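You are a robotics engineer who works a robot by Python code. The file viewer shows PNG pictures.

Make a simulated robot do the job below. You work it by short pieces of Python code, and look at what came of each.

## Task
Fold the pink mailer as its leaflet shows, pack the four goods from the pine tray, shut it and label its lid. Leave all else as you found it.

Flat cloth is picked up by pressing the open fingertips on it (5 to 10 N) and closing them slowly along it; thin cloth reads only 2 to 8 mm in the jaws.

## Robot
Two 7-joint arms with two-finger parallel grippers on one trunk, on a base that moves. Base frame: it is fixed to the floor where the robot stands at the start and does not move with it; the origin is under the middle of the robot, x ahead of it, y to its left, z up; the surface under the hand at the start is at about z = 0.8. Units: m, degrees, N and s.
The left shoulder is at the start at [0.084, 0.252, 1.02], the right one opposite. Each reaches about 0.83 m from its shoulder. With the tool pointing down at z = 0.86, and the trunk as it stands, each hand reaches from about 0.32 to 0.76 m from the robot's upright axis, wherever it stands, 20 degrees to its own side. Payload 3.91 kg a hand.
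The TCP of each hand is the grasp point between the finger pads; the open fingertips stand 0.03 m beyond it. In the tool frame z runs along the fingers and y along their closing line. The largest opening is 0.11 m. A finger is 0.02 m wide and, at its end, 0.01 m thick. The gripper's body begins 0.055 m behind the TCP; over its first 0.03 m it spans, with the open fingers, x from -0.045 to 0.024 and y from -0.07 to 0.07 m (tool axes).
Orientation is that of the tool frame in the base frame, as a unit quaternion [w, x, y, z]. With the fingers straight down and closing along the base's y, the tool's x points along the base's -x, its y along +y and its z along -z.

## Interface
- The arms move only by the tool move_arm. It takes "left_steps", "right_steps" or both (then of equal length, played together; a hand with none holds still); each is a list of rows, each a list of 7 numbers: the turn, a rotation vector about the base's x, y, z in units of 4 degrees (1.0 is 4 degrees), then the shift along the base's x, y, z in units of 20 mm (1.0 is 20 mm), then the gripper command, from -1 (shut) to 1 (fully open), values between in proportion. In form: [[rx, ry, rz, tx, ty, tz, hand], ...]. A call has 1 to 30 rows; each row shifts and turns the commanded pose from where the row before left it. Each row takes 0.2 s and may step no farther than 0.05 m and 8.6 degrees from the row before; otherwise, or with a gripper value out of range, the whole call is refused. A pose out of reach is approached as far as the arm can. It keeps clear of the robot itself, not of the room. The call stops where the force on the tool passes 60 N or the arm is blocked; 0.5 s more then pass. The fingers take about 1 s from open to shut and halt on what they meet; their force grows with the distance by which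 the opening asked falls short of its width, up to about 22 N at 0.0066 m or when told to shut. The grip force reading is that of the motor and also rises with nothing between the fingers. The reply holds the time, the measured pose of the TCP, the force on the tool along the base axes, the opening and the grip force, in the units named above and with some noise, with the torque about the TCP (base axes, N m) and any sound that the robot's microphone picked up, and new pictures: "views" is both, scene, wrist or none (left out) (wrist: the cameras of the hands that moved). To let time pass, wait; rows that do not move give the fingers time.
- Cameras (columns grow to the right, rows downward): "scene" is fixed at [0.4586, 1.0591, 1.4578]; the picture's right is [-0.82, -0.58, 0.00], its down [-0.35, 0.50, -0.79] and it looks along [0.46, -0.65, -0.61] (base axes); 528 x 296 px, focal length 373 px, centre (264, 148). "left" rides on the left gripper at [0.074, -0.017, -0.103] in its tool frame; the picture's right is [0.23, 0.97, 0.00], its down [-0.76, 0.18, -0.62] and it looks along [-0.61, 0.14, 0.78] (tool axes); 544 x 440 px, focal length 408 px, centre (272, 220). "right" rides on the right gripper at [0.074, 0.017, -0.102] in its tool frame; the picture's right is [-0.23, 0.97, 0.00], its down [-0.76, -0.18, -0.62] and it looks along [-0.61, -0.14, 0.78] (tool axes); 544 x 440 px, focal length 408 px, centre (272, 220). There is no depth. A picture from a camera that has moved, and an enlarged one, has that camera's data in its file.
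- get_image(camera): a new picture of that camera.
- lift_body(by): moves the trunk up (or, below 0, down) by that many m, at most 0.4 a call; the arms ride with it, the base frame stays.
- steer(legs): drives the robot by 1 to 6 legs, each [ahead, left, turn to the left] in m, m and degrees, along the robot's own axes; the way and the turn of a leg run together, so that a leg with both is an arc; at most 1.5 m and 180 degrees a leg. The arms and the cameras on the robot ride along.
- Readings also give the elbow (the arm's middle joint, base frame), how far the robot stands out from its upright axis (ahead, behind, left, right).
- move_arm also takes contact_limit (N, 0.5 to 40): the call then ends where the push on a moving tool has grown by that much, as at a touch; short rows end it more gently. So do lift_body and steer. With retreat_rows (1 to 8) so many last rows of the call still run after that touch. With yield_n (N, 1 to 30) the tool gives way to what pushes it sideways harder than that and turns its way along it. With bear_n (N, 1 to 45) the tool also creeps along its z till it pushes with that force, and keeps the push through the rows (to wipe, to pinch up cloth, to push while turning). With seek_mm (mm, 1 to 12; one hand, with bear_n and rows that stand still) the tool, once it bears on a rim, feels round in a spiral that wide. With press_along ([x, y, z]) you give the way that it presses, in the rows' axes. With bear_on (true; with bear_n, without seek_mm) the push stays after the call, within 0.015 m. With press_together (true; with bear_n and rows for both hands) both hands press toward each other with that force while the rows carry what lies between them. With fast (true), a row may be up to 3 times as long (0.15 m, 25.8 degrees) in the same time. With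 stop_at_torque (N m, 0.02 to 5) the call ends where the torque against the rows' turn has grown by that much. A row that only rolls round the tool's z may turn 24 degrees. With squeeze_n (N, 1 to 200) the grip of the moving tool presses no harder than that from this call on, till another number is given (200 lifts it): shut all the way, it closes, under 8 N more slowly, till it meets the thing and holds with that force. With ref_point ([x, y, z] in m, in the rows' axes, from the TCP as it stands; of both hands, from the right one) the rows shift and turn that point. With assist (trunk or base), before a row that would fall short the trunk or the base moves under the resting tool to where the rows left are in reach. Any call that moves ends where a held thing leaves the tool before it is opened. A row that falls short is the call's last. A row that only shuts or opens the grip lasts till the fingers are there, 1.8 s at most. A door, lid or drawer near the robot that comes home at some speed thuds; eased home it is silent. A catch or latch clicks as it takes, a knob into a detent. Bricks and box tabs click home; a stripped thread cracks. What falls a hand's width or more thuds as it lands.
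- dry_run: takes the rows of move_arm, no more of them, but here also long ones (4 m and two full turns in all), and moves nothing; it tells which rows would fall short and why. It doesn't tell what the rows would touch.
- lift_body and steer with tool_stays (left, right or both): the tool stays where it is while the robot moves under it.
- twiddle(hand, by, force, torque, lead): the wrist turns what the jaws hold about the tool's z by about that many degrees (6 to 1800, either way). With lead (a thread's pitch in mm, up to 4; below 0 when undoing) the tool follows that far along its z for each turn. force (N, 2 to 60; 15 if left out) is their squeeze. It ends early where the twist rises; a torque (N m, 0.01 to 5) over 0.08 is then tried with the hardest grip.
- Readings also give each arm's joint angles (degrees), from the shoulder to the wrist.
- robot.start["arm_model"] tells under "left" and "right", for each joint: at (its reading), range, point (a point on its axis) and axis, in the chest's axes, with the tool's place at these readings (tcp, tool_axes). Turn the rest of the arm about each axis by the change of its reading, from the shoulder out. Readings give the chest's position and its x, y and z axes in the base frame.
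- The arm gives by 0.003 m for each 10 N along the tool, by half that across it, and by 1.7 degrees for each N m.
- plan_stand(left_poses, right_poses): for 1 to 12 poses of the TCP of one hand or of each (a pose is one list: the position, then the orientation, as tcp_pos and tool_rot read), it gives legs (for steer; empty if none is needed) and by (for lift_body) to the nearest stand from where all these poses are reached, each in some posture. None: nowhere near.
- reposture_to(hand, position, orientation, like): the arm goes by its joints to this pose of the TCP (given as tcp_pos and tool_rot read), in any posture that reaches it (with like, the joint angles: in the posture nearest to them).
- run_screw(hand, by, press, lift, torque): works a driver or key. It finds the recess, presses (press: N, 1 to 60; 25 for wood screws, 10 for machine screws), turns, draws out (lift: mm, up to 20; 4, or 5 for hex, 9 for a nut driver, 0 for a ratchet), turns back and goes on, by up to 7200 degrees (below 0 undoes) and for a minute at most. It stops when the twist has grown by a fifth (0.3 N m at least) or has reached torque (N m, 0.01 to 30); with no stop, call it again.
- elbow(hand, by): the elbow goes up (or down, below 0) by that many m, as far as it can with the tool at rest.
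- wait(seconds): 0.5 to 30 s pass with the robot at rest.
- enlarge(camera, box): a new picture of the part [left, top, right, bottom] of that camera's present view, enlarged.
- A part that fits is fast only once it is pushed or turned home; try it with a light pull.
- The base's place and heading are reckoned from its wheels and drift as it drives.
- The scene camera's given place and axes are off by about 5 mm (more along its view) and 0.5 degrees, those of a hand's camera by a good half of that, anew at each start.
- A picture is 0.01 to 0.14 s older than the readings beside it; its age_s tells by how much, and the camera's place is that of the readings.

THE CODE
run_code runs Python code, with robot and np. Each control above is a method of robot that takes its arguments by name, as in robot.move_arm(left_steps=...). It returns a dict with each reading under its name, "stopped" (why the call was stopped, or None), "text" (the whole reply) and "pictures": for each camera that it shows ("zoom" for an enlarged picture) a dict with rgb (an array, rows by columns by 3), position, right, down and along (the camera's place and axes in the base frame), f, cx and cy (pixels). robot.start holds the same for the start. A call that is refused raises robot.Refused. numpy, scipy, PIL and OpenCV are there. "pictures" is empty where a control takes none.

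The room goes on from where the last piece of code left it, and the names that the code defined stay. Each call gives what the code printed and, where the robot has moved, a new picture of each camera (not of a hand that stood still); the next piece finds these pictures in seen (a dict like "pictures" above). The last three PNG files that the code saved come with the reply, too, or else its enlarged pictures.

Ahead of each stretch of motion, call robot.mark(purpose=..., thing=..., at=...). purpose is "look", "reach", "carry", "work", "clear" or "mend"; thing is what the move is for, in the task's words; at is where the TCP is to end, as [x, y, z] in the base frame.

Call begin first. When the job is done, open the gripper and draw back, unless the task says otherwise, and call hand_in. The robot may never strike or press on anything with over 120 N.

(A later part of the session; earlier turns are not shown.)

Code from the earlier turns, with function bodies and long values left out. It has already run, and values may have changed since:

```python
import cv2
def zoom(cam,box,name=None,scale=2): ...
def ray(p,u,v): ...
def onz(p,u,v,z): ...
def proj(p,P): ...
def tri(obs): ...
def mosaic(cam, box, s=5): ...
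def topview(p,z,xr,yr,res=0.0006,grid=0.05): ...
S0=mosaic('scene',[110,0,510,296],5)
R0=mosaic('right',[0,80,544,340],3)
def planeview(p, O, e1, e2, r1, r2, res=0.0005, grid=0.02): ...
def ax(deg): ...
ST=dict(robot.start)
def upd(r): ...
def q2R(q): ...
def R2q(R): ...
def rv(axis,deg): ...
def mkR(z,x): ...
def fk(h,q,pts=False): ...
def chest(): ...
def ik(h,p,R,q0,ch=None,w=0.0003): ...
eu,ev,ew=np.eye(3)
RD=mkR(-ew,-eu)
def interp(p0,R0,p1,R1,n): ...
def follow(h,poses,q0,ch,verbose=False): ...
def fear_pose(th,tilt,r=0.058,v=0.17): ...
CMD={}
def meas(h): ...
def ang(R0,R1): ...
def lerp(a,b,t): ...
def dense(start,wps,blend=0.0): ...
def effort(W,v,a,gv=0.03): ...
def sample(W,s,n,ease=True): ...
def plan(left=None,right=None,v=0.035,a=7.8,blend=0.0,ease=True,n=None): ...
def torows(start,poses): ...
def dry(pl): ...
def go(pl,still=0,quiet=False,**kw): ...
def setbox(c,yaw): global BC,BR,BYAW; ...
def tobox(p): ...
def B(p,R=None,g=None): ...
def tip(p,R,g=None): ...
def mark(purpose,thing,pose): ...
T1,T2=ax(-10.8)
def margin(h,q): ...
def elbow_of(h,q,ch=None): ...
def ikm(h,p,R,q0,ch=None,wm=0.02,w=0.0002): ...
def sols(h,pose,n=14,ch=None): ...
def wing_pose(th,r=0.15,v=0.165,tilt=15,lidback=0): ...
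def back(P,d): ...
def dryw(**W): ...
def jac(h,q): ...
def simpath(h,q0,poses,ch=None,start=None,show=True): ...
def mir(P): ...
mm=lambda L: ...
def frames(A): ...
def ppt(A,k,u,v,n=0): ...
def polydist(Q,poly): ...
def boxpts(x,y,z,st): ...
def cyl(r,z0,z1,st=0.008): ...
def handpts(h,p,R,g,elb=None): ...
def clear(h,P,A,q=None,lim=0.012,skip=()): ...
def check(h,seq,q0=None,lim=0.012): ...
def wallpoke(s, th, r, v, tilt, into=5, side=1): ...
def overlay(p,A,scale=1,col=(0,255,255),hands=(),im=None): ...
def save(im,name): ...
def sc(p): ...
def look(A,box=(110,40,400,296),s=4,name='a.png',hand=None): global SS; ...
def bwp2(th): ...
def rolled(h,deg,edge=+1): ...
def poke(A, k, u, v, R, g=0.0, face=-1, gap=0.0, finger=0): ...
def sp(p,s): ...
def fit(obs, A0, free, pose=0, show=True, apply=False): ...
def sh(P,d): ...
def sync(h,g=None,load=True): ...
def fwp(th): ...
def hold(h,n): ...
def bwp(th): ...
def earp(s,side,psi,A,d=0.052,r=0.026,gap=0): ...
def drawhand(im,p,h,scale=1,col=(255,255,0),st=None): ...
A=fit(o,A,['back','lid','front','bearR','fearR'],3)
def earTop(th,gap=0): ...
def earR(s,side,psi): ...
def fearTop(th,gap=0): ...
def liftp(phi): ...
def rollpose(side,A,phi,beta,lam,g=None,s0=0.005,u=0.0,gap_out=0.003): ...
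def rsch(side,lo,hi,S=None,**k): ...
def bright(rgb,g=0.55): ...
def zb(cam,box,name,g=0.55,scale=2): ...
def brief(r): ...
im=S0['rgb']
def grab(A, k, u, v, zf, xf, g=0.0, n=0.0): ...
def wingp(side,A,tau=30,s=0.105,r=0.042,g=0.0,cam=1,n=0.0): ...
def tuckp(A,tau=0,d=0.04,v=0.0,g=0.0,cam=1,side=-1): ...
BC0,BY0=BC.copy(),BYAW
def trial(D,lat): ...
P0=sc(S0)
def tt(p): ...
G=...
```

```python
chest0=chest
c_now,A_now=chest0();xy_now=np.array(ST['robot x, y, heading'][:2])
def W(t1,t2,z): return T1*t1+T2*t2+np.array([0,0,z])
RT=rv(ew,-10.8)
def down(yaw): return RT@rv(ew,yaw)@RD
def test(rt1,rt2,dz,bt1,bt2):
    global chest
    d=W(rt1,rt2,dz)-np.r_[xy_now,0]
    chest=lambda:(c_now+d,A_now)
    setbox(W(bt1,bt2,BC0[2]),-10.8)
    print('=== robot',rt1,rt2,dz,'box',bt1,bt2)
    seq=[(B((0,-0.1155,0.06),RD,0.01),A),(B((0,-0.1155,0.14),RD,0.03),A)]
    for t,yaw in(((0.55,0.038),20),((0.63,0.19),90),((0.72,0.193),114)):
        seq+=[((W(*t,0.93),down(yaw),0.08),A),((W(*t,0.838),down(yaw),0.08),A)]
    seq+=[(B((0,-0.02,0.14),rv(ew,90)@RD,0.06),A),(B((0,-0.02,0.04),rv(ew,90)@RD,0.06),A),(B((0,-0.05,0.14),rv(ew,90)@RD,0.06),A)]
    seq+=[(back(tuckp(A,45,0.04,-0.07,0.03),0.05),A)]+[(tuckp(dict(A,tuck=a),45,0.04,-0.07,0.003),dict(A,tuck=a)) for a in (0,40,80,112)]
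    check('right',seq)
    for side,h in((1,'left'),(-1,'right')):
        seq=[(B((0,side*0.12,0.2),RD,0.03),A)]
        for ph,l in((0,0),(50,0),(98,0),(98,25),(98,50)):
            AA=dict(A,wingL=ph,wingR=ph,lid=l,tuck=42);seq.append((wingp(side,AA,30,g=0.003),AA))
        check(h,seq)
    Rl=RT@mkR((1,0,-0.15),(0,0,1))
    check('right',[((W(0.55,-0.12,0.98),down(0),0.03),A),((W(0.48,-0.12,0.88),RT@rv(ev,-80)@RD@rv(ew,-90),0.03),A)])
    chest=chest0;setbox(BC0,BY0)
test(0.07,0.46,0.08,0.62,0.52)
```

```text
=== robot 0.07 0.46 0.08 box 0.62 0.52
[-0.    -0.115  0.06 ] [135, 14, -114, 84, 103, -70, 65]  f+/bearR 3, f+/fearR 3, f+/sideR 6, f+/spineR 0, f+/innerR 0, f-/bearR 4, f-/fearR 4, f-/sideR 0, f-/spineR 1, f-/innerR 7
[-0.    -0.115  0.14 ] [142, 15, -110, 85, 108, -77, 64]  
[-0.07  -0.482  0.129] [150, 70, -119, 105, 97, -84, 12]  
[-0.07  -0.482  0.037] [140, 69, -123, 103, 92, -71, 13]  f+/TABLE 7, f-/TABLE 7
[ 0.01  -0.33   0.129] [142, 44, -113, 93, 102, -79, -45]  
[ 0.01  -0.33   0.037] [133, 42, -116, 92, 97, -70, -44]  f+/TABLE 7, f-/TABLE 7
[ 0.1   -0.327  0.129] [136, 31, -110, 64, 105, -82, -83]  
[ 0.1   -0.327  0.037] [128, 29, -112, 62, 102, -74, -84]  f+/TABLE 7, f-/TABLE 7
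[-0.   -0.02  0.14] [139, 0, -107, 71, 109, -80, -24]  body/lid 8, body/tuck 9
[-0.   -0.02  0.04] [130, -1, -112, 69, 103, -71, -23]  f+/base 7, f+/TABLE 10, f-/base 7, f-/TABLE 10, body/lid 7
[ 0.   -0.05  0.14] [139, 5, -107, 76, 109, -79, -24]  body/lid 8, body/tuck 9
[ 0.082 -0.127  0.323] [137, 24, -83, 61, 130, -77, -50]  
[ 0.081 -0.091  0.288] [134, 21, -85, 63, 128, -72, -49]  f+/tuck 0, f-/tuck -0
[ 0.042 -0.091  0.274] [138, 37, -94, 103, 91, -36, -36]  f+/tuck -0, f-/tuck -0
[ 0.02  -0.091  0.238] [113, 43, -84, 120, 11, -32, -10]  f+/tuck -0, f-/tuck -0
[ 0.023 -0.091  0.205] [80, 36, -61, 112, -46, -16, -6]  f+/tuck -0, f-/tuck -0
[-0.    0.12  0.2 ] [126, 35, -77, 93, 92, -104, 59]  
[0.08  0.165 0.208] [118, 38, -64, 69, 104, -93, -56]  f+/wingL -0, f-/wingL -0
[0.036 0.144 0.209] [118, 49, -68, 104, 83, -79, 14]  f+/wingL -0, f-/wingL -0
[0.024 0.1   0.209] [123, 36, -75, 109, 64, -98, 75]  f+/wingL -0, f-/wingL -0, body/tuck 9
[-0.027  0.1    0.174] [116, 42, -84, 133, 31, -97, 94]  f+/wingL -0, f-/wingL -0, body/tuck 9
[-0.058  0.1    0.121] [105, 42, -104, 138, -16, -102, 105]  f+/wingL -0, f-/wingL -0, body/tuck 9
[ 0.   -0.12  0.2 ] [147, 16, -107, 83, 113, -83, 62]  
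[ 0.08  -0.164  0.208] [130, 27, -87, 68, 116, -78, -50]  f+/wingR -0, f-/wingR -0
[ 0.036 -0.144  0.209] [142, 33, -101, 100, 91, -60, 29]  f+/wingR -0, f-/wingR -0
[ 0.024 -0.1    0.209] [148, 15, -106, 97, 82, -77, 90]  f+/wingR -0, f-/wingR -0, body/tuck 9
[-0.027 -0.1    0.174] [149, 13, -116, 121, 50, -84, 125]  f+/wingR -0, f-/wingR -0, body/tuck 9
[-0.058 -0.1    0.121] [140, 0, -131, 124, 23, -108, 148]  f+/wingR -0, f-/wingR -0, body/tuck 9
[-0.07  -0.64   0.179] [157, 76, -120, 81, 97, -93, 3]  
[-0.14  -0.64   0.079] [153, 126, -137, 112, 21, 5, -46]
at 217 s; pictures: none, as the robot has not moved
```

```python
robot.mark(purpose='carry',thing='pink mailer, next to the pine tray',at=[float(x) for x in np.round(W(0.62,0.52-0.1155,0.862),3)])
r=upd(robot.lift_body(by=0.08));brief(r)
print(r['text'])
```

```text
t=218.2 stopped=None
 l p=[0.0031 0.1167 0.114 ] F=[-1.9 -7.6  0.9] T=[-0.16 -0.07 -0.09] open=0.0091 grip=10.4 q=[97, 33, -58, 105, 75, -112, 61]
 r p=[ 0.0019 -0.115   0.132 ] F=[ 0.9  8.1 -1.2] T=[-0.07  0.14 -0.08] open=0.0091 grip=21.7 q=[114, 23, -78, 100, 86, -101, 79]
clock: 218.2
left_tcp_pos: [0.7983, 0.7555, 0.9153]
left_tool_rot: [-0.003, 0.123, 0.992, -0.003]
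left_force: [-3.7, -6.9, 0.9]
left_torque: [-0.17, -0.03, -0.09]
left_opening: 0.0091
left_grip_force: 10.4
left_joint angles: [96.8, 32.6, -58.4, 104.8, 75.4, -111.9, 60.9]
left_elbow: [0.6919, 1.0263, 0.9952]
right_tcp_pos: [0.7414, 0.5309, 0.9333]
right_tool_rot: [-0.002, 0.124, 0.992, -0.003]
right_force: [2.8, 7.6, -1.2]
right_torque: [-0.04, 0.15, -0.08]
right_opening: 0.0091
right_grip_force: 21.7
right_joint angles: [113.9, 22.6, -78.0, 99.8, 86.2, -100.8, 79.4]
right_elbow: [0.5862, 0.2723, 1.0705]
trunk travel left (down, up): [-0.362, 0.152]
robot x, y, heading: [0.2777, 0.6913, -11.0]
stands out: [0.551, 0.303, 0.486, 0.418]
chest position: [0.3275, 0.6828, 1.1066]
chest axes: [[0.8502, -0.1676, -0.4991], [0.1934, 0.9811, 0.0], [0.4896, -0.0965, 0.8666]]
at 218 s; pictures: scene, right, left
```

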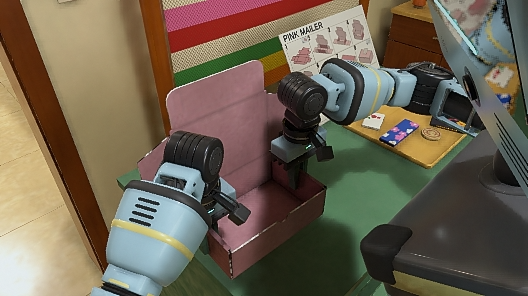

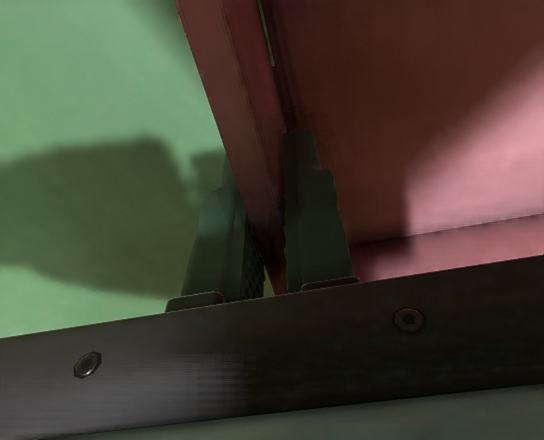

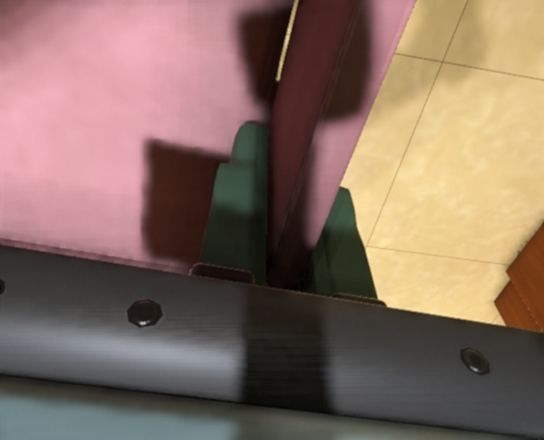

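```python
c_now,A_now=chest0()
test(0.07,0.43,0.0,0.62,0.52)
```

```text
=== robot 0.07 0.43 0.0 box 0.62 0.52
[-0.    -0.115  0.06 ] [110, 12, -83, 78, 79, -93, 65]  f+/bearR 3, f+/fearR 3, f+/sideR 6, f+/spineR 0, f+/innerR 0, f-/bearR 4, f-/fearR 4, f-/sideR 0, f-/spineR 1, f-/innerR 7
[-0.    -0.115  0.14 ] [116, 11, -79, 78, 84, -100, 66]  
[-0.07  -0.482  0.129] [111, 68, -74, 105, 88, -98, 16]  
[-0.07  -0.482  0.037] [102, 67, -79, 104, 82, -86, 16]  f+/TABLE 7, f-/TABLE 7
[ 0.01  -0.33   0.129] [115, 41, -78, 90, 86, -98, -42]  
[ 0.01  -0.33   0.037] [107, 41, -82, 89, 80, -89, -42]  f+/TABLE 7, f-/TABLE 7
[ 0.1   -0.327  0.129] [118, 27, -80, 60, 84, -96, -82]  
[ 0.1   -0.327  0.037] [110, 26, -83, 58, 81, -88, -82]  f+/TABLE 7, f-/TABLE 7
[-0.   -0.02  0.14] [118, -5, -80, 61, 83, -98, -25]  body/lid 8, body/tuck 9
[-0.   -0.02  0.04] [109, -5, -85, 60, 78, -90, -26]  f+/base 7, f+/TABLE 10, f-/base 7, f-/TABLE 10, body/lid 7
[ 0.   -0.05  0.14] [118, 0, -80, 67, 84, -99, -24]  body/lid 8, body/tuck 9
[ 0.082 -0.127  0.323] [120, 13, -53, 55, 103, -90, -45]  
[ 0.081 -0.091  0.288] [117, 11, -55, 56, 101, -86, -44]  f+/tuck 0, f-/tuck -0
[ 0.042 -0.091  0.274] [108, 26, -59, 99, 73, -61, -40]  f+/tuck -0, f-/tuck -0
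[ 0.02  -0.091  0.238] [90, 32, -61, 116, 25, -40, -39]  f+/tuck -0, f-/tuck -0
[ 0.023 -0.091  0.205] [69, 25, -51, 109, -14, -13, -46]  f+/tuck -0, f-/tuck -0
[-0.    0.12  0.2 ] [112, 35, -61, 91, 83, -114, 53]  
[0.08  0.165 0.208] [109, 35, -51, 63, 95, -102, -60]  f+/wingL -0, f-/wingL -0
[0.036 0.144 0.209] [103, 47, -52, 100, 79, -88, 7]  f+/wingL -0, f-/wingL -0
[0.024 0.1   0.209] [107, 36, -59, 107, 57, -106, 66]  f+/wingL -0, f-/wingL -0, body/tuck 9
[-0.027  0.1    0.174] [97, 45, -67, 133, 28, -98, 81]  f+/wingL -0, f-/wingL -0, body/tuck 9
[-0.058  0.1    0.121] [83, 49, -83, 138, -20, -92, 93]  f+/wingL -0, f-/wingL -0, body/tuck 9
[ 0.   -0.12  0.2 ] [122, 11, -76, 76, 88, -105, 65]  
[ 0.08  -0.164  0.208] [115, 19, -64, 63, 97, -90, -46]  f+/wingR -0, f-/wingR -0
[ 0.036 -0.144  0.209] [115, 26, -70, 95, 75, -82, 26]  f+/wingR -0, f-/wingR -0
[ 0.024 -0.1    0.209] [120, 10, -76, 90, 60, -101, 81]  f+/wingR -0, f-/wingR -0, body/tuck 9
[-0.027 -0.1    0.174] [117, 14, -89, 115, 34, -103, 102]  f+/wingR -0, f-/wingR -0, body/tuck 9
[-0.058 -0.1    0.121] [112, 9, -110, 119, 2, -113, 117]  f+/wingR -0, f-/wingR -0, body/tuck 9
[-0.07  -0.64   0.179] [115, 75, -71, 84, 87, -104, 9]  
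[-0.14  -0.64   0.079] [151, 126, -139, 117, -60, -2, 33]
at 218 s; pictures: none, as the robot has not moved
```

```python
d=rv(ew,11.0)@(W(0.07,0.43,0)-np.r_[xy_now,0]);print(d)
r=upd(robot.steer(legs=[[float(d[0]),float(d[1]),0.0]]));brief(r)
print(ST['robot x, y, heading'],ST['chest position'],tt(meas('left')[0]),tt(meas('right')[0]))
```

```text
[-0.0722 -0.3014  0.    ]
t=221.8 stopped=None
 l p=[-0.0535 -0.1892  0.1141] F=[ 0.5 -7.6  0.3] T=[-0.1  -0.04 -0.03] open=0.0091 grip=10.3 q=[97, 33, -58, 105, 75, -112, 61]
 r p=[-0.0516 -0.42    0.1335] F=[ 0.9  7.1 -1.8] T=[-0.    0.1  -0.02] open=0.0091 grip=22.0 q=[114, 23, -78, 100, 86, -101, 79]
[0.1469, 0.4014, -10.6] [0.2019, 0.3914, 1.1064] [0.5693 0.5894 0.9154] [0.5587 0.3588 0.9348]
at 222 s; pictures: scene, right, left
```

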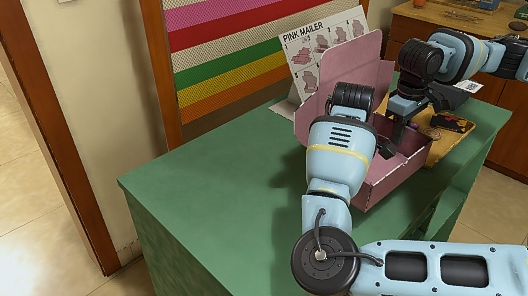

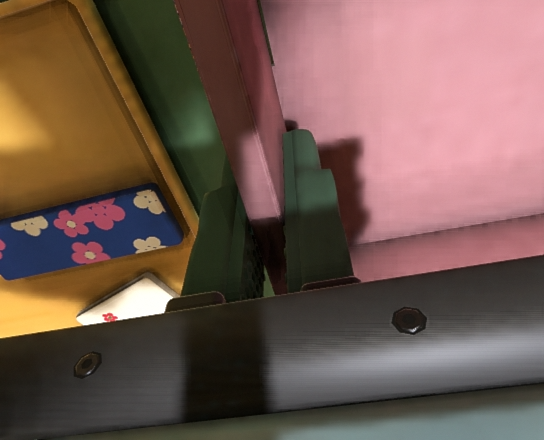

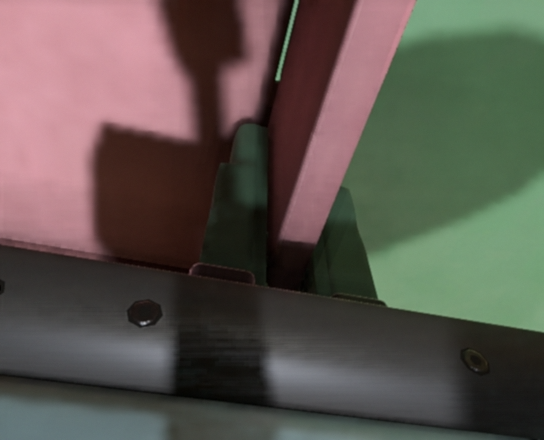

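```python
WR1=mosaic('right',[0,0,280,340],3)
setbox(W(0.62,0.52,0.8013),-10.8)
sync('left');sync('right')
print(tobox(CMD['left'][0]),tobox(CMD['right'][0]))
pl=plan(left=[B((0,0.115,0.064),RD,0),B((0,0.115,0.0437),RD,0)],right=[B((0.001,-0.115,0.081),RD,0),B((0.001,-0.115,0.0607),RD,0)],v=0.014,blend=0.02)
print(len(pl['left']))
mark('carry','pink mailer, next to the pine tray',pl['right'][-1])
r=go(pl,still=2,squeeze_n=200)
look(A,box=(270,40,500,240),s=5,hand=['right'])
```

```text
[-0.0507  0.0706  0.114 ] [-0.0615 -0.1622  0.134 ]
10
t=224.3 stopped=None
 l p=[-0.      0.116   0.0445] F=[ 0.8  4.4 -1.3] T=[ 0.09 -0.01  0.11] open=0.0093 grip=21.3 q=[97, 36, -68, 92, 72, -99, 51]
 r p=[ 0.0038 -0.1146  0.0606] F=[-1.4 -4.   1.7] T=[ 0.01 -0.07  0.05] open=0.0091 grip=21.5 q=[109, 11, -82, 77, 78, -93, 66]
  err left [0.2 1.  0.8] 0.4
  err right [ 2.8 -0.2 -0.1] 0.2
at 224 s; pictures: scene, right, left, a.png, b.png
```

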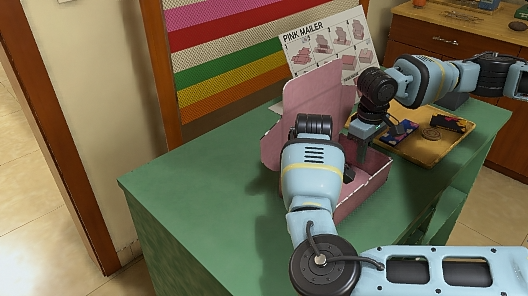

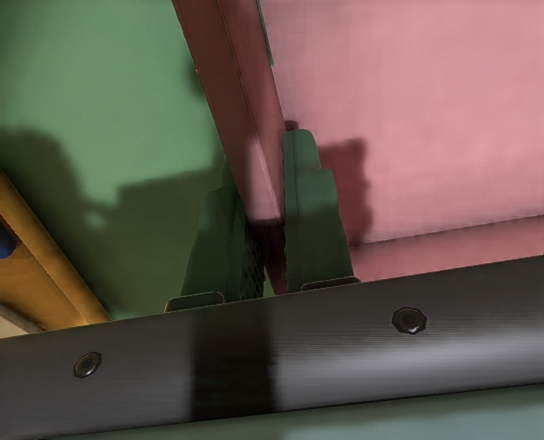

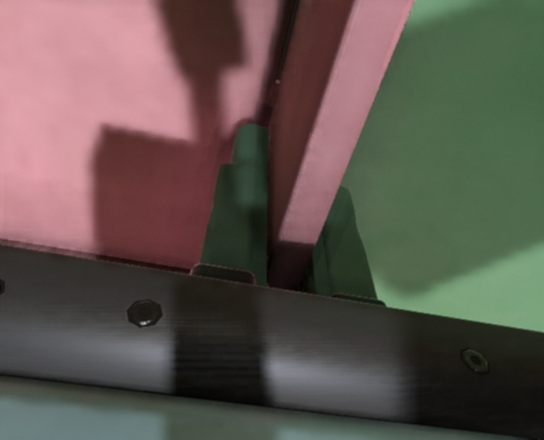

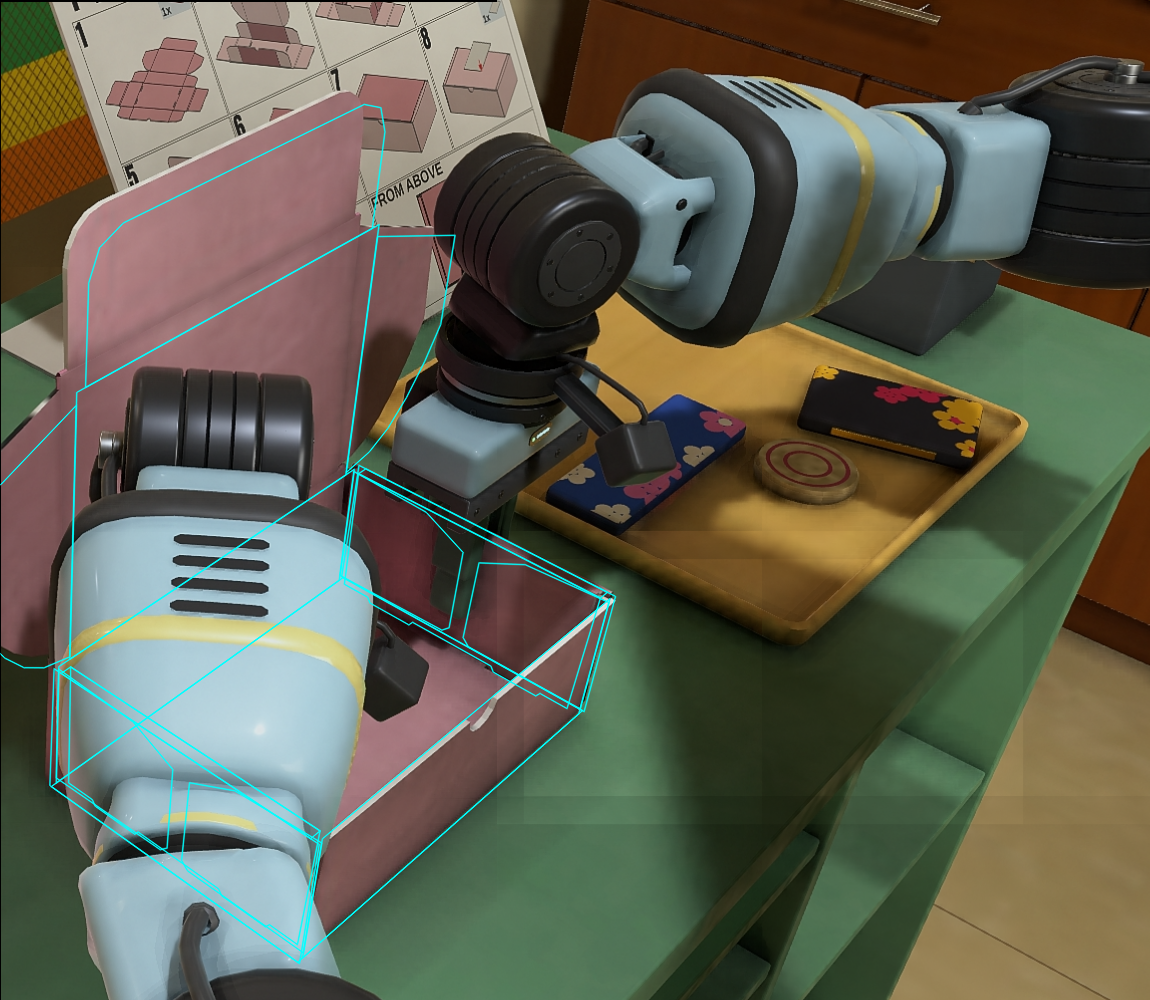

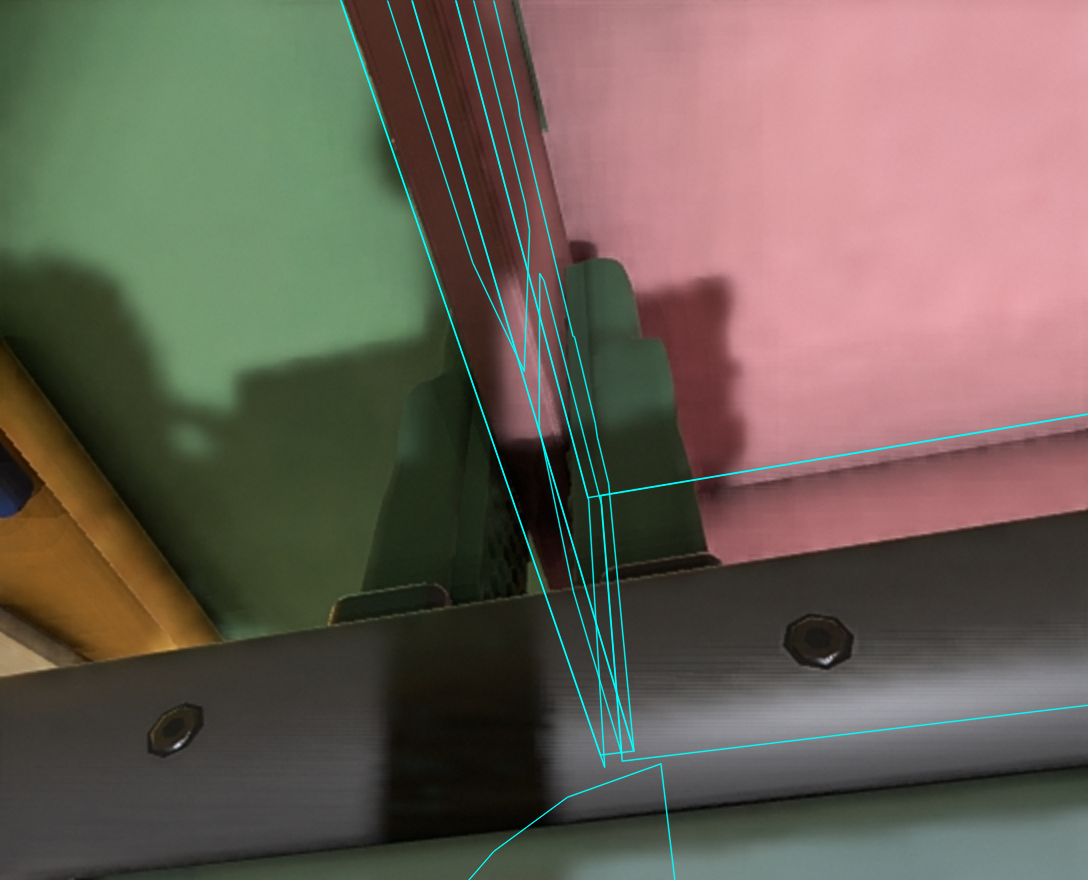

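```python
save(WR1['rgb'],'a.png')
SG=sc(mosaic('scene',[365,100,485,175],6));save(cv2.resize(SG['rgb'],None,fx=2,fy=2,interpolation=cv2.INTER_CUBIC),'b.png')
print(R0['position'],WR1['position'])
```

```text
[0.3543 0.0743 1.1138] [0.5482 0.28   1.0371]
at 224 s; pictures: a.png, b.png
```

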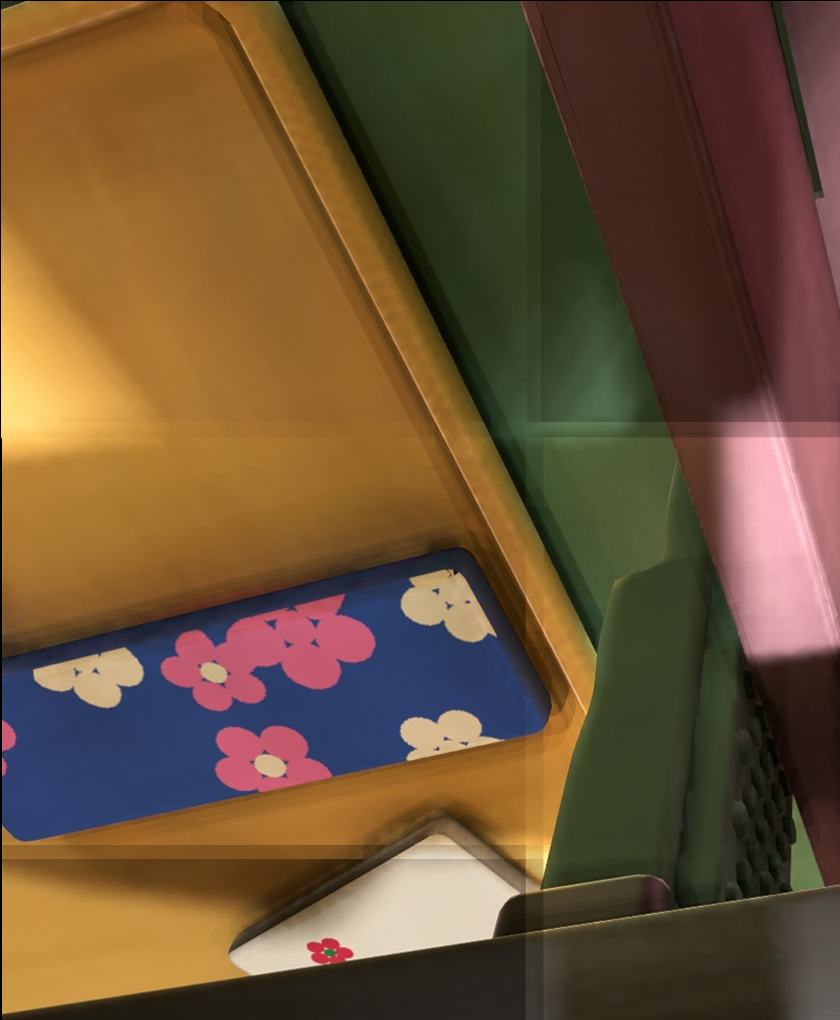

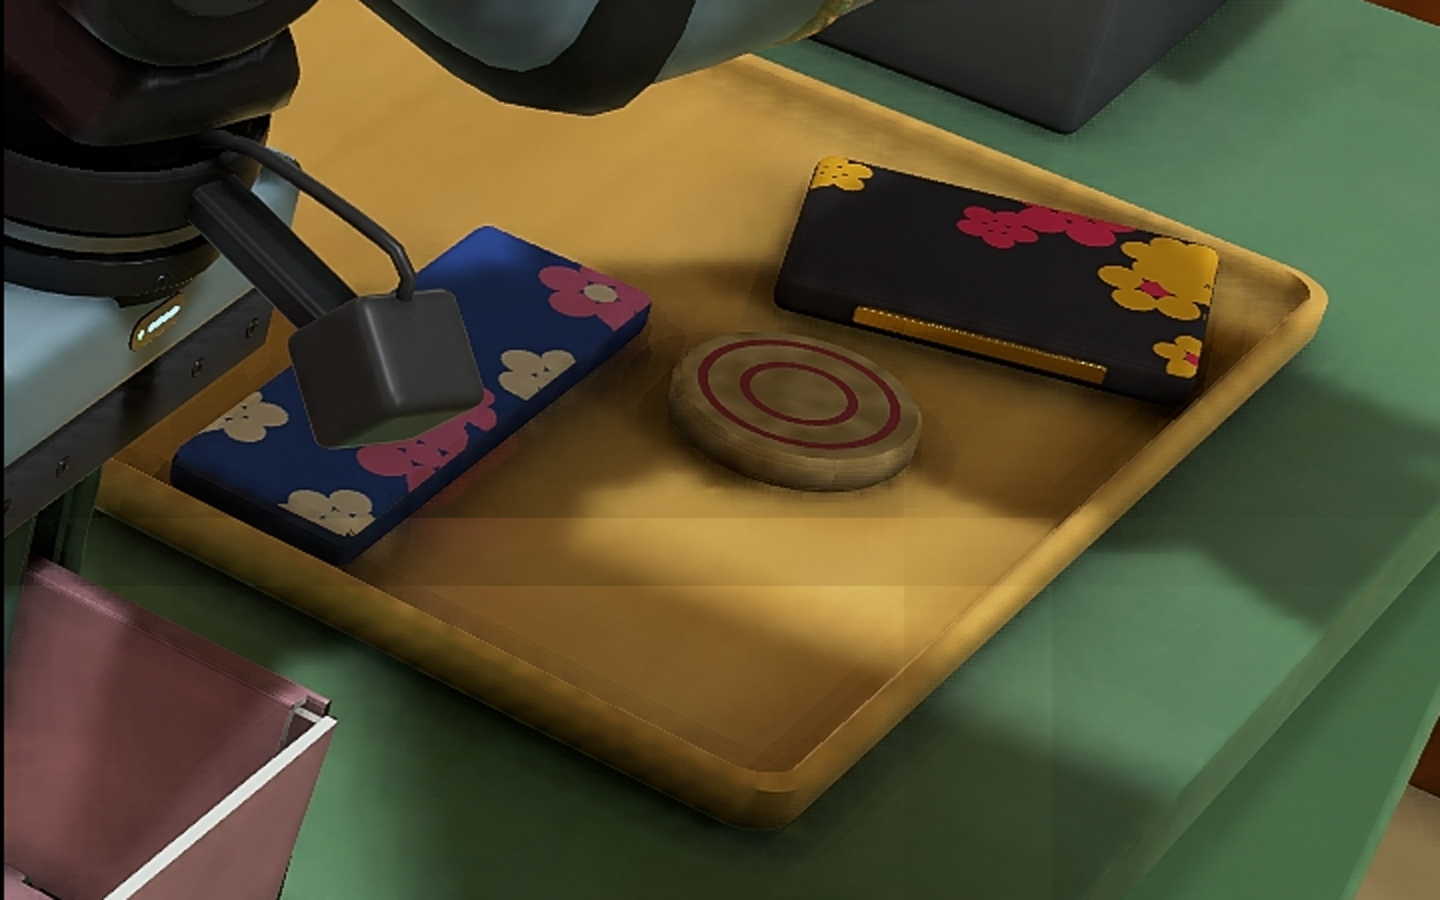

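```python
def tr(name,obs):
    X,res=tri(obs);print(name,tt(X),[r.tolist() for r in res]);return X
tr('A R0+WR1',[(R0,1031,511),(WR1,213,672)]);tr('A S0+WR1',[(P0,1464,668),(WR1,213,672)]);tr('A S0+R0',[(P0,1464,668),(R0,1031,511)])
tr('B R0+WR1',[(R0,1014,574),(WR1,270,765)]);tr('B S0+WR1',[(P0,1422.5,646.5),(WR1,270,765)]);tr('B S0+R0',[(P0,1422.5,646.5),(R0,1014,574)])
tr('white',[(P0,1343,588.5),(WR1,329,952)])
tr('disc',[(P0,1607.5,664),(R0,809,371)]);tr('wallet',[(P0,1756.5,620),(R0,424,262)])
SG2=sp(SG,2)
def hgt(p,top,bot,z):
    X=onz(p,*top,z);zs=np.linspace(z-0.03,z,301);e=[np.linalg.norm(proj(p,np.r_[X[:2],k])-bot) for k in zs];return z-zs[np.argmin(e)]
print('thick white',hgt(P0,(1346,644),(1345,653),0.815),'blue',hgt(SG2,(348,537),(343,566),0.815),'disc',hgt(SG2,(822,458),(815,490),0.815),'wallet',hgt(SG2,(779,280),(775,304),0.815))
print('rim',hgt(SG2,(768,780),(760,830),0.818))
```

```text
A R0+WR1 [0.6141 0.1983 0.8195] [[-1.8, 9.9], [0.7, -14.6]]
A S0+WR1 [0.6185 0.1939 0.8166] [[-0.9, -1.2], [-0.7, -3.9]]
A S0+R0 [0.6143 0.1989 0.8179] [[1.7, 3.4], [-0.7, 6.8]]
B R0+WR1 [0.6438 0.1948 0.8191] [[-1.3, 9.1], [0.7, -13.1]]
B S0+WR1 [0.6477 0.1913 0.8169] [[-0.8, -1.8], [0.1, -5.0]]
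B S0+R0 [0.6441 0.1953 0.8171] [[1.2, 2.9], [-0.6, 5.5]]
white [0.7171 0.1682 0.8162] [[-0.2, -2.1], [1.5, -4.9]]
disc [0.558  0.1279 0.8137] [[2.7, 4.4], [-0.9, 9.9]]
wallet [0.5145 0.0202 0.8155] [[3.6, 4.9], [-0.6, 12.9]]
thick white 0.00649999999999995 blue 0.008600000000000052 disc 0.009399999999999964 wallet 0.007099999999999995
rim 0.013800000000000034
at 224 s; pictures: none, as the robot has not moved
```

```python
setbox(BC+BR@np.array([0.0015,0.0005,0]),-10.8+0.5)
A.update(back=87,lid=-1)
sync('left');sync('right')
Lpre=back(wingp(1,A,30,g=0.035),0.055)
lseq=[B((0,0.1155,0.046),RD,0.028),B((0,0.1155,0.125),RD,0.03),(B((0.0,0.17,0.235))[0],lerp((0,BR@RD,0),(0,Lpre[1],0),0.55)[1],0.035),Lpre]
Gw=(W(0.555,0.033,0.905),down(20),0.092)
rseq=[B((0.002,-0.115,0.063),RD,0.028),B((0.002,-0.115,0.125),RD,0.03),(B((-0.02,-0.2,0.15))[0],down(5),0.05),Gw]
pl=plan(left=lseq,right=rseq,blend=0.03,v=0.035)
print(len(pl['left']))
check('left',[(p,A) for p in pl['left'][2::2]],lim=0.015);check('right',[(p,A) for p in pl['right'][2::2]],lim=0.015)
print([ (np.round(tobox(p[0]),3).tolist(),round(p[2],3)) for p in pl['right'][:5]])
dry(pl)
```

```text
16
[0.    0.116 0.101] [102, 36, -65, 93, 76, -104, 52]  f+/bearL 15, f+/sideL 10, f+/spineL 10, f-/bearL 14, f-/fearL 14, f-/spineL 9, f-/innerL 9
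[0.    0.13  0.154] [106, 40, -62, 95, 81, -105, 39]  
[0.    0.146 0.187] [107, 43, -58, 96, 85, -104, 23]  
[0.002 0.162 0.219] [108, 46, -55, 94, 90, -103, 6]  
[0.019 0.174 0.239] [109, 45, -52, 86, 93, -104, -13]  
[0.051 0.183 0.247] [111, 40, -51, 73, 95, -105, -35]  
[0.082 0.19  0.254] [115, 34, -52, 56, 95, -107, -57]  
[ 0.001 -0.118  0.113] [113, 12, -80, 78, 82, -98, 65]  f+/sideR 15, f+/spineR 8, f+/innerR 8, f-/sideR 14, f-/spineR 14
[-0.012 -0.17   0.141] [115, 21, -77, 88, 85, -101, 63]  
[-0.026 -0.231  0.145] [114, 31, -76, 96, 86, -101, 58]  
[-0.036 -0.293  0.135] [112, 41, -76, 102, 86, -101, 51]  
[-0.047 -0.355  0.125] [111, 50, -75, 105, 86, -99, 41]  
[-0.058 -0.416  0.115] [109, 59, -75, 107, 86, -97, 31]  
[-0.068 -0.473  0.106] [107, 67, -75, 106, 86, -95, 20]  
[([0.002, -0.115, 0.062], np.float64(0.012)), ([0.002, -0.115, 0.081], np.float64(0.028)), ([0.001, -0.118, 0.113], np.float64(0.03)), ([-0.005, -0.141, 0.132], np.float64(0.036)), ([-0.012, -0.17, 0.141], np.float64(0.043))]
dry 16 rows (every 1): every row is in reach
at 224 s; pictures: scene
```

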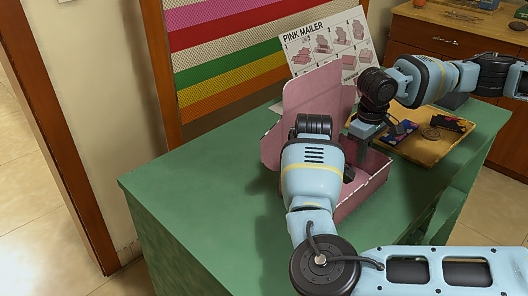

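```python
def opn(g,*hs): 
    for h in hs: CMD[h]=(CMD[h][0],CMD[h][1],g)
    return {h:[CMD[h]] for h in hs}
def cat(*pls): return {h:sum((p[h] for p in pls),[]) for h in pls[0]}
p0=opn(0.028,'left','right')
lseq[0:2]=[B((0,0.1155,0.135),RD,0.03)];rseq[0:2]=[B((0.002,-0.115,0.138),RD,0.03)]
pl=cat(p0,plan(left=lseq,right=rseq,blend=0.03,v=0.035))
mark('reach','dark wallet in the pine tray',Gw)
r=go(pl)
WR=mosaic('right',[0,0,544,440],2)
save(drawhand(WR['rgb'].copy(),WR,'right'),'b.png')
look(A,box=(230,40,480,260),s=5)
```

```text
t=229.5 stopped=None
 l p=[0.0874 0.1909 0.2552] F=[-0.9  1.2 -1.1] T=[ 0.   -0.02 -0.01] open=0.0341 grip=0.0 q=[118, 33, -54, 52, 97, -108, -62]
 r p=[-0.0734 -0.485   0.103 ] F=[0.2 0.1 0.8] T=[ 0.    0.   -0.03] open=0.0922 grip=0.0 q=[106, 69, -73, 107, 86, -95, 18]
  err left [-1.8 -0.7 -0.7] 0.4
  err right [-2.3  2.4 -0.7] 0.2
at 230 s; pictures: scene, right, left, b.png, a.png
```

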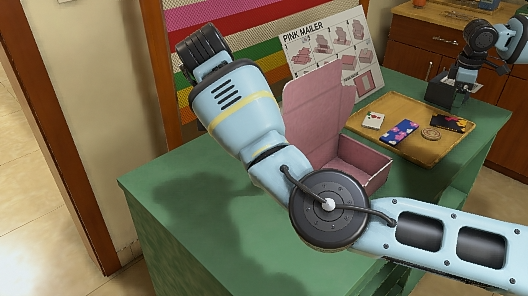

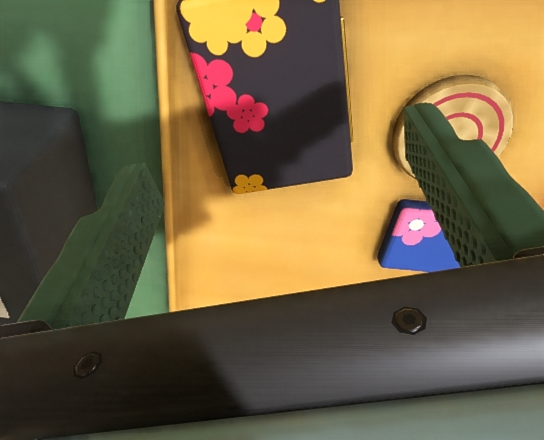

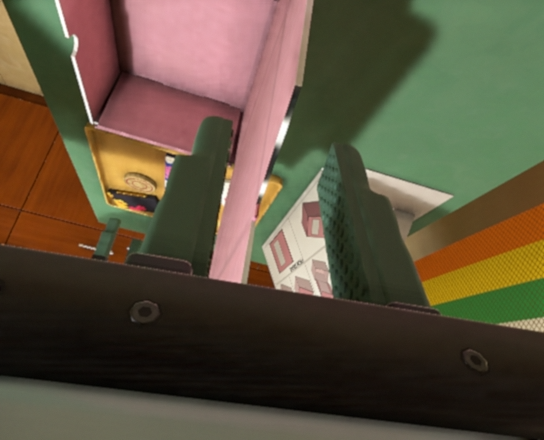

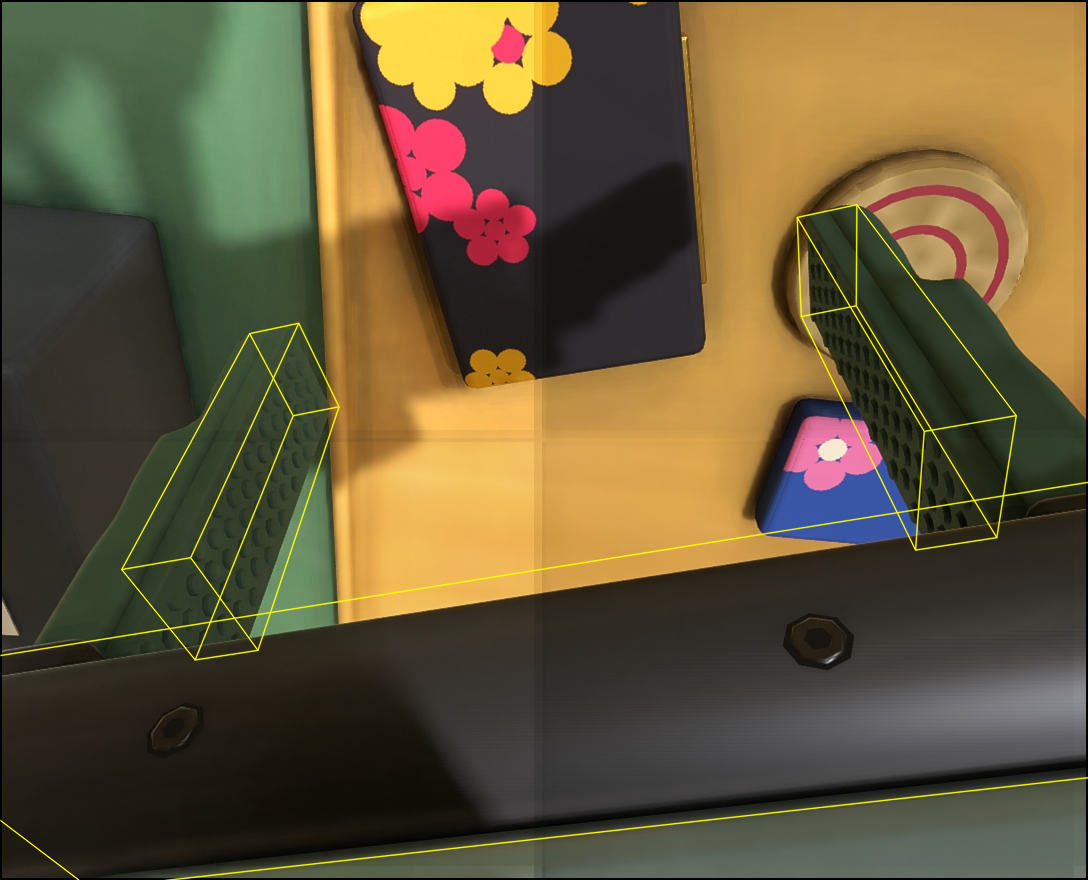

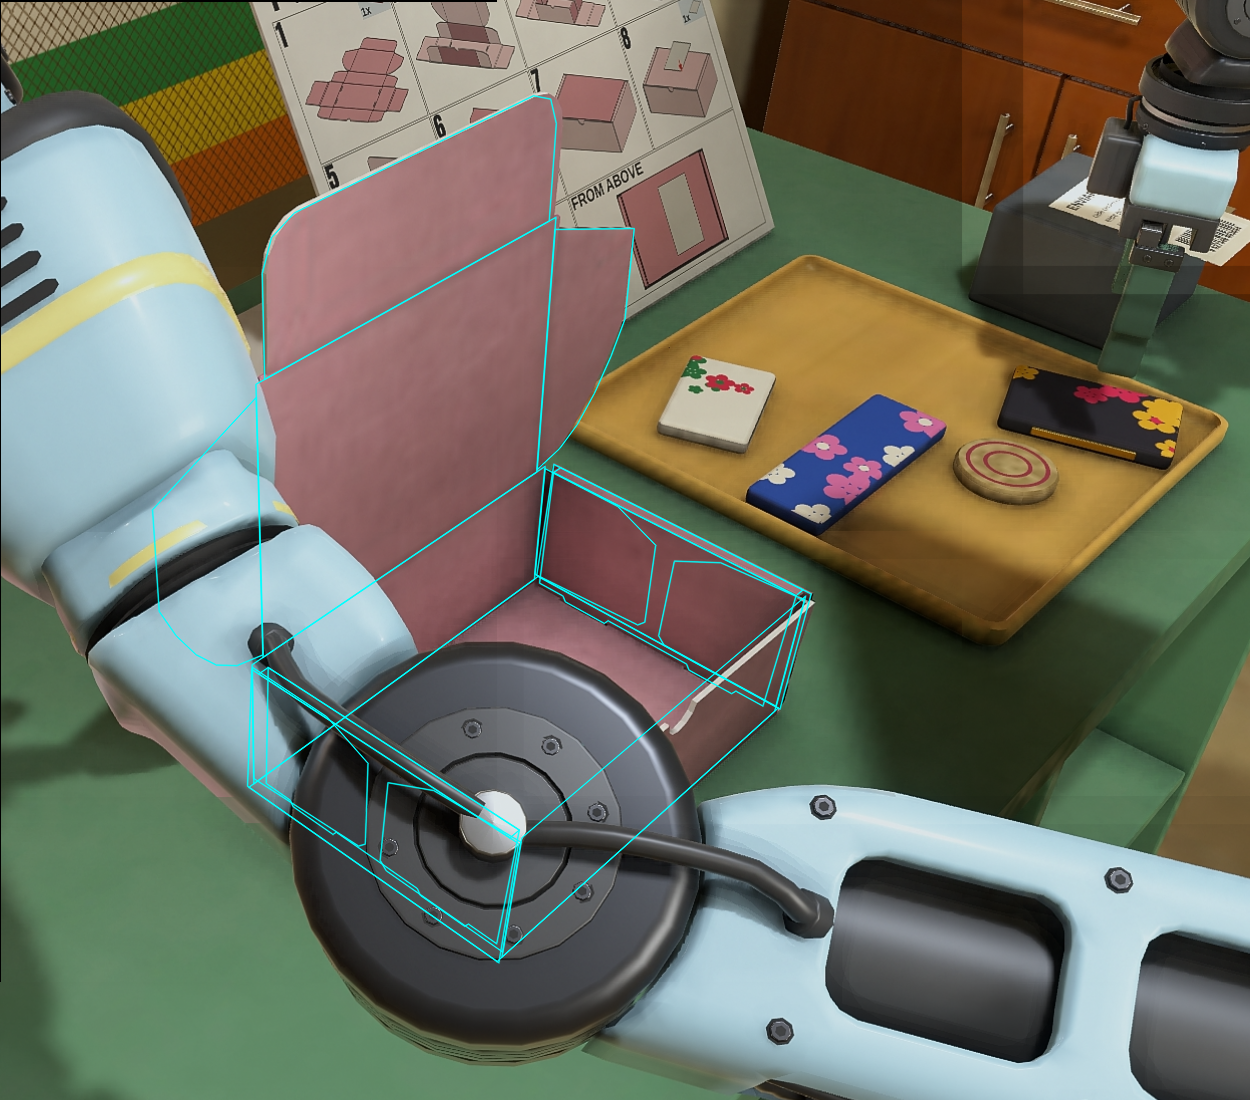

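```python
WRw=WR
tr('wallet flower',[(P0,1756.5,620),(WR,508,45)]);tr('blue flower',[(P0,1140+768/2,330+583/2),(WR,832,449)]);tr('blue flower R0',[(R0,809,513),(WR,832,449)])
for nm,pts in {'wallet':[(352,8),(466,390),(707,350),(680,2),(686,37),(705,283)],'rim in':[(328,5),(340,300),(352,615)],'disc':[(932,150),(1028,237),(785,280)]}.items():
    print(nm,[tt(onz(WR,*p,0.814))[:2].tolist() for p in pts])
def tv(p,z,r1,r2,res=0.00025): return planeview(p,np.array([0,0,z]),T1,T2,r1,r2,res,0.02)
save(tv(WR,0.814,(0.49,0.68),(-0.06,0.18)),'a.png')
```

```text
wallet flower [0.5178 0.0219 0.8188] [[-1.1, -0.6], [-0.1, -3.8]]
blue flower [0.6162 0.1274 0.8199] [[-0.8, -1.2], [0.5, -2.9]]
blue flower R0 [0.6144 0.1267 0.8177] [[2.9, 11.2], [-1.9, -12.7]]
wallet [[0.5163, -0.0119], [0.6131, 0.0181], [0.5914, 0.0842], [0.5069, 0.0575], [0.5134, 0.0603], [0.5712, 0.0787]]
rim in [[0.5163, -0.017], [0.5877, -0.0171], [0.7188, -0.0176]]
disc [[0.5306, 0.1237], [0.5488, 0.1569], [0.5678, 0.0994]]
at 230 s; pictures: a.png
```

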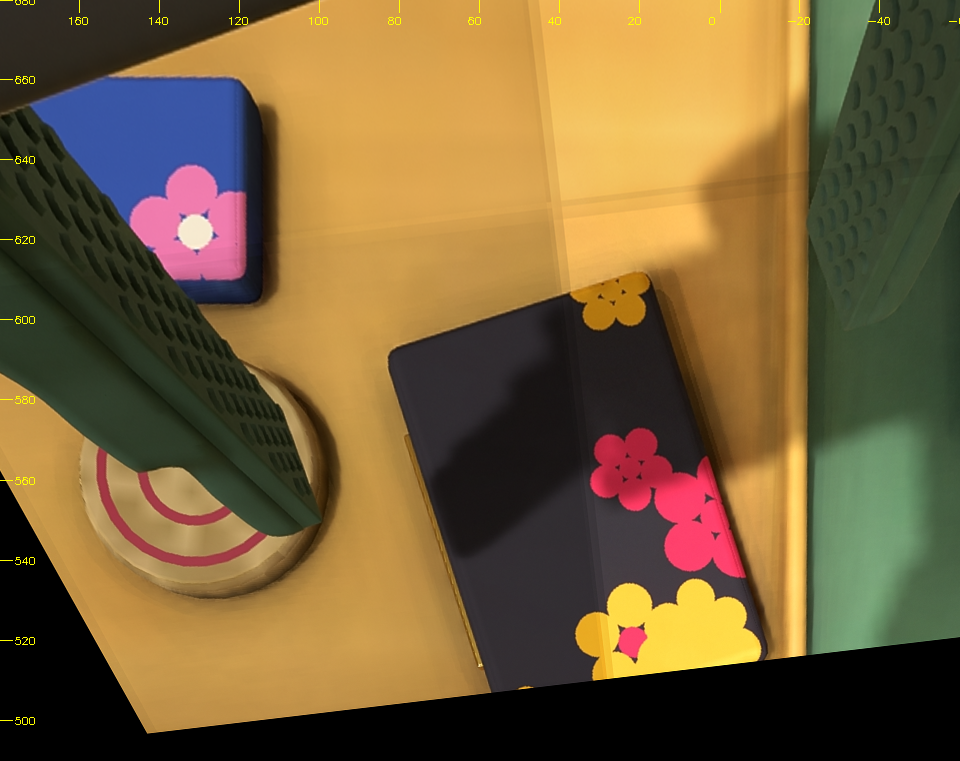

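```python
sync('right')
c=np.array([0.560-0.0005,0.038+0.0015])
pl=plan(right=[(W(*c,0.850),down(17.4),0.082)],v=0.02)
mark('reach','dark wallet in the pine tray',(W(*c,0.838),))
r=go(pl)
print(tt(meas('right')[0]))
sync('right')
pl=plan(right=[(W(*c,0.838),down(17.4),0.082)],n=3)
r=go(pl,contact_limit=3)
print(tt(meas('right')[0]))
WR=mosaic('right',[0,0,544,440],2);save(WR['rgb'],'b.png')
zb('scene',[410,95,490,140],'a.png',g=0.8)
```

```text
t=230.5 stopped=None
 l p=[0.0875 0.1908 0.255 ] F=[ 0.5 -0.4  0. ] T=[-0.02 -0.01  0.02] open=0.0341 grip=0.0 q=[117, 33, -54, 52, 97, -108, -62]
 r p=[-0.0698 -0.4819  0.0492] F=[-0.3 -0.4 -0.4] T=[-0.02  0.01  0.03] open=0.0820 grip=0.0 q=[101, 67, -77, 105, 82, -88, 20]
  err right [-3.8 -0.8  0.5] 0.2
[0.5559 0.038  0.8505]
t=231.5 stopped=None
 l p=[0.0874 0.1909 0.2552] F=[ 0.6 -0.8 -0.7] T=[0. 0. 0.] open=0.0341 grip=0.0 q=[117, 33, -54, 52, 97, -108, -62]
 r p=[-0.0628 -0.4799  0.0364] F=[-0.6 -1.   0.3] T=[-0.01  0.03 -0.01] open=0.0820 grip=0.0 q=[100, 66, -77, 103, 81, -86, 19]
  err right [ 3.4 -0.1 -0.3] 0.3
[0.5629 0.0401 0.8377]
at 232 s; pictures: scene, right, b.png, a.png
```

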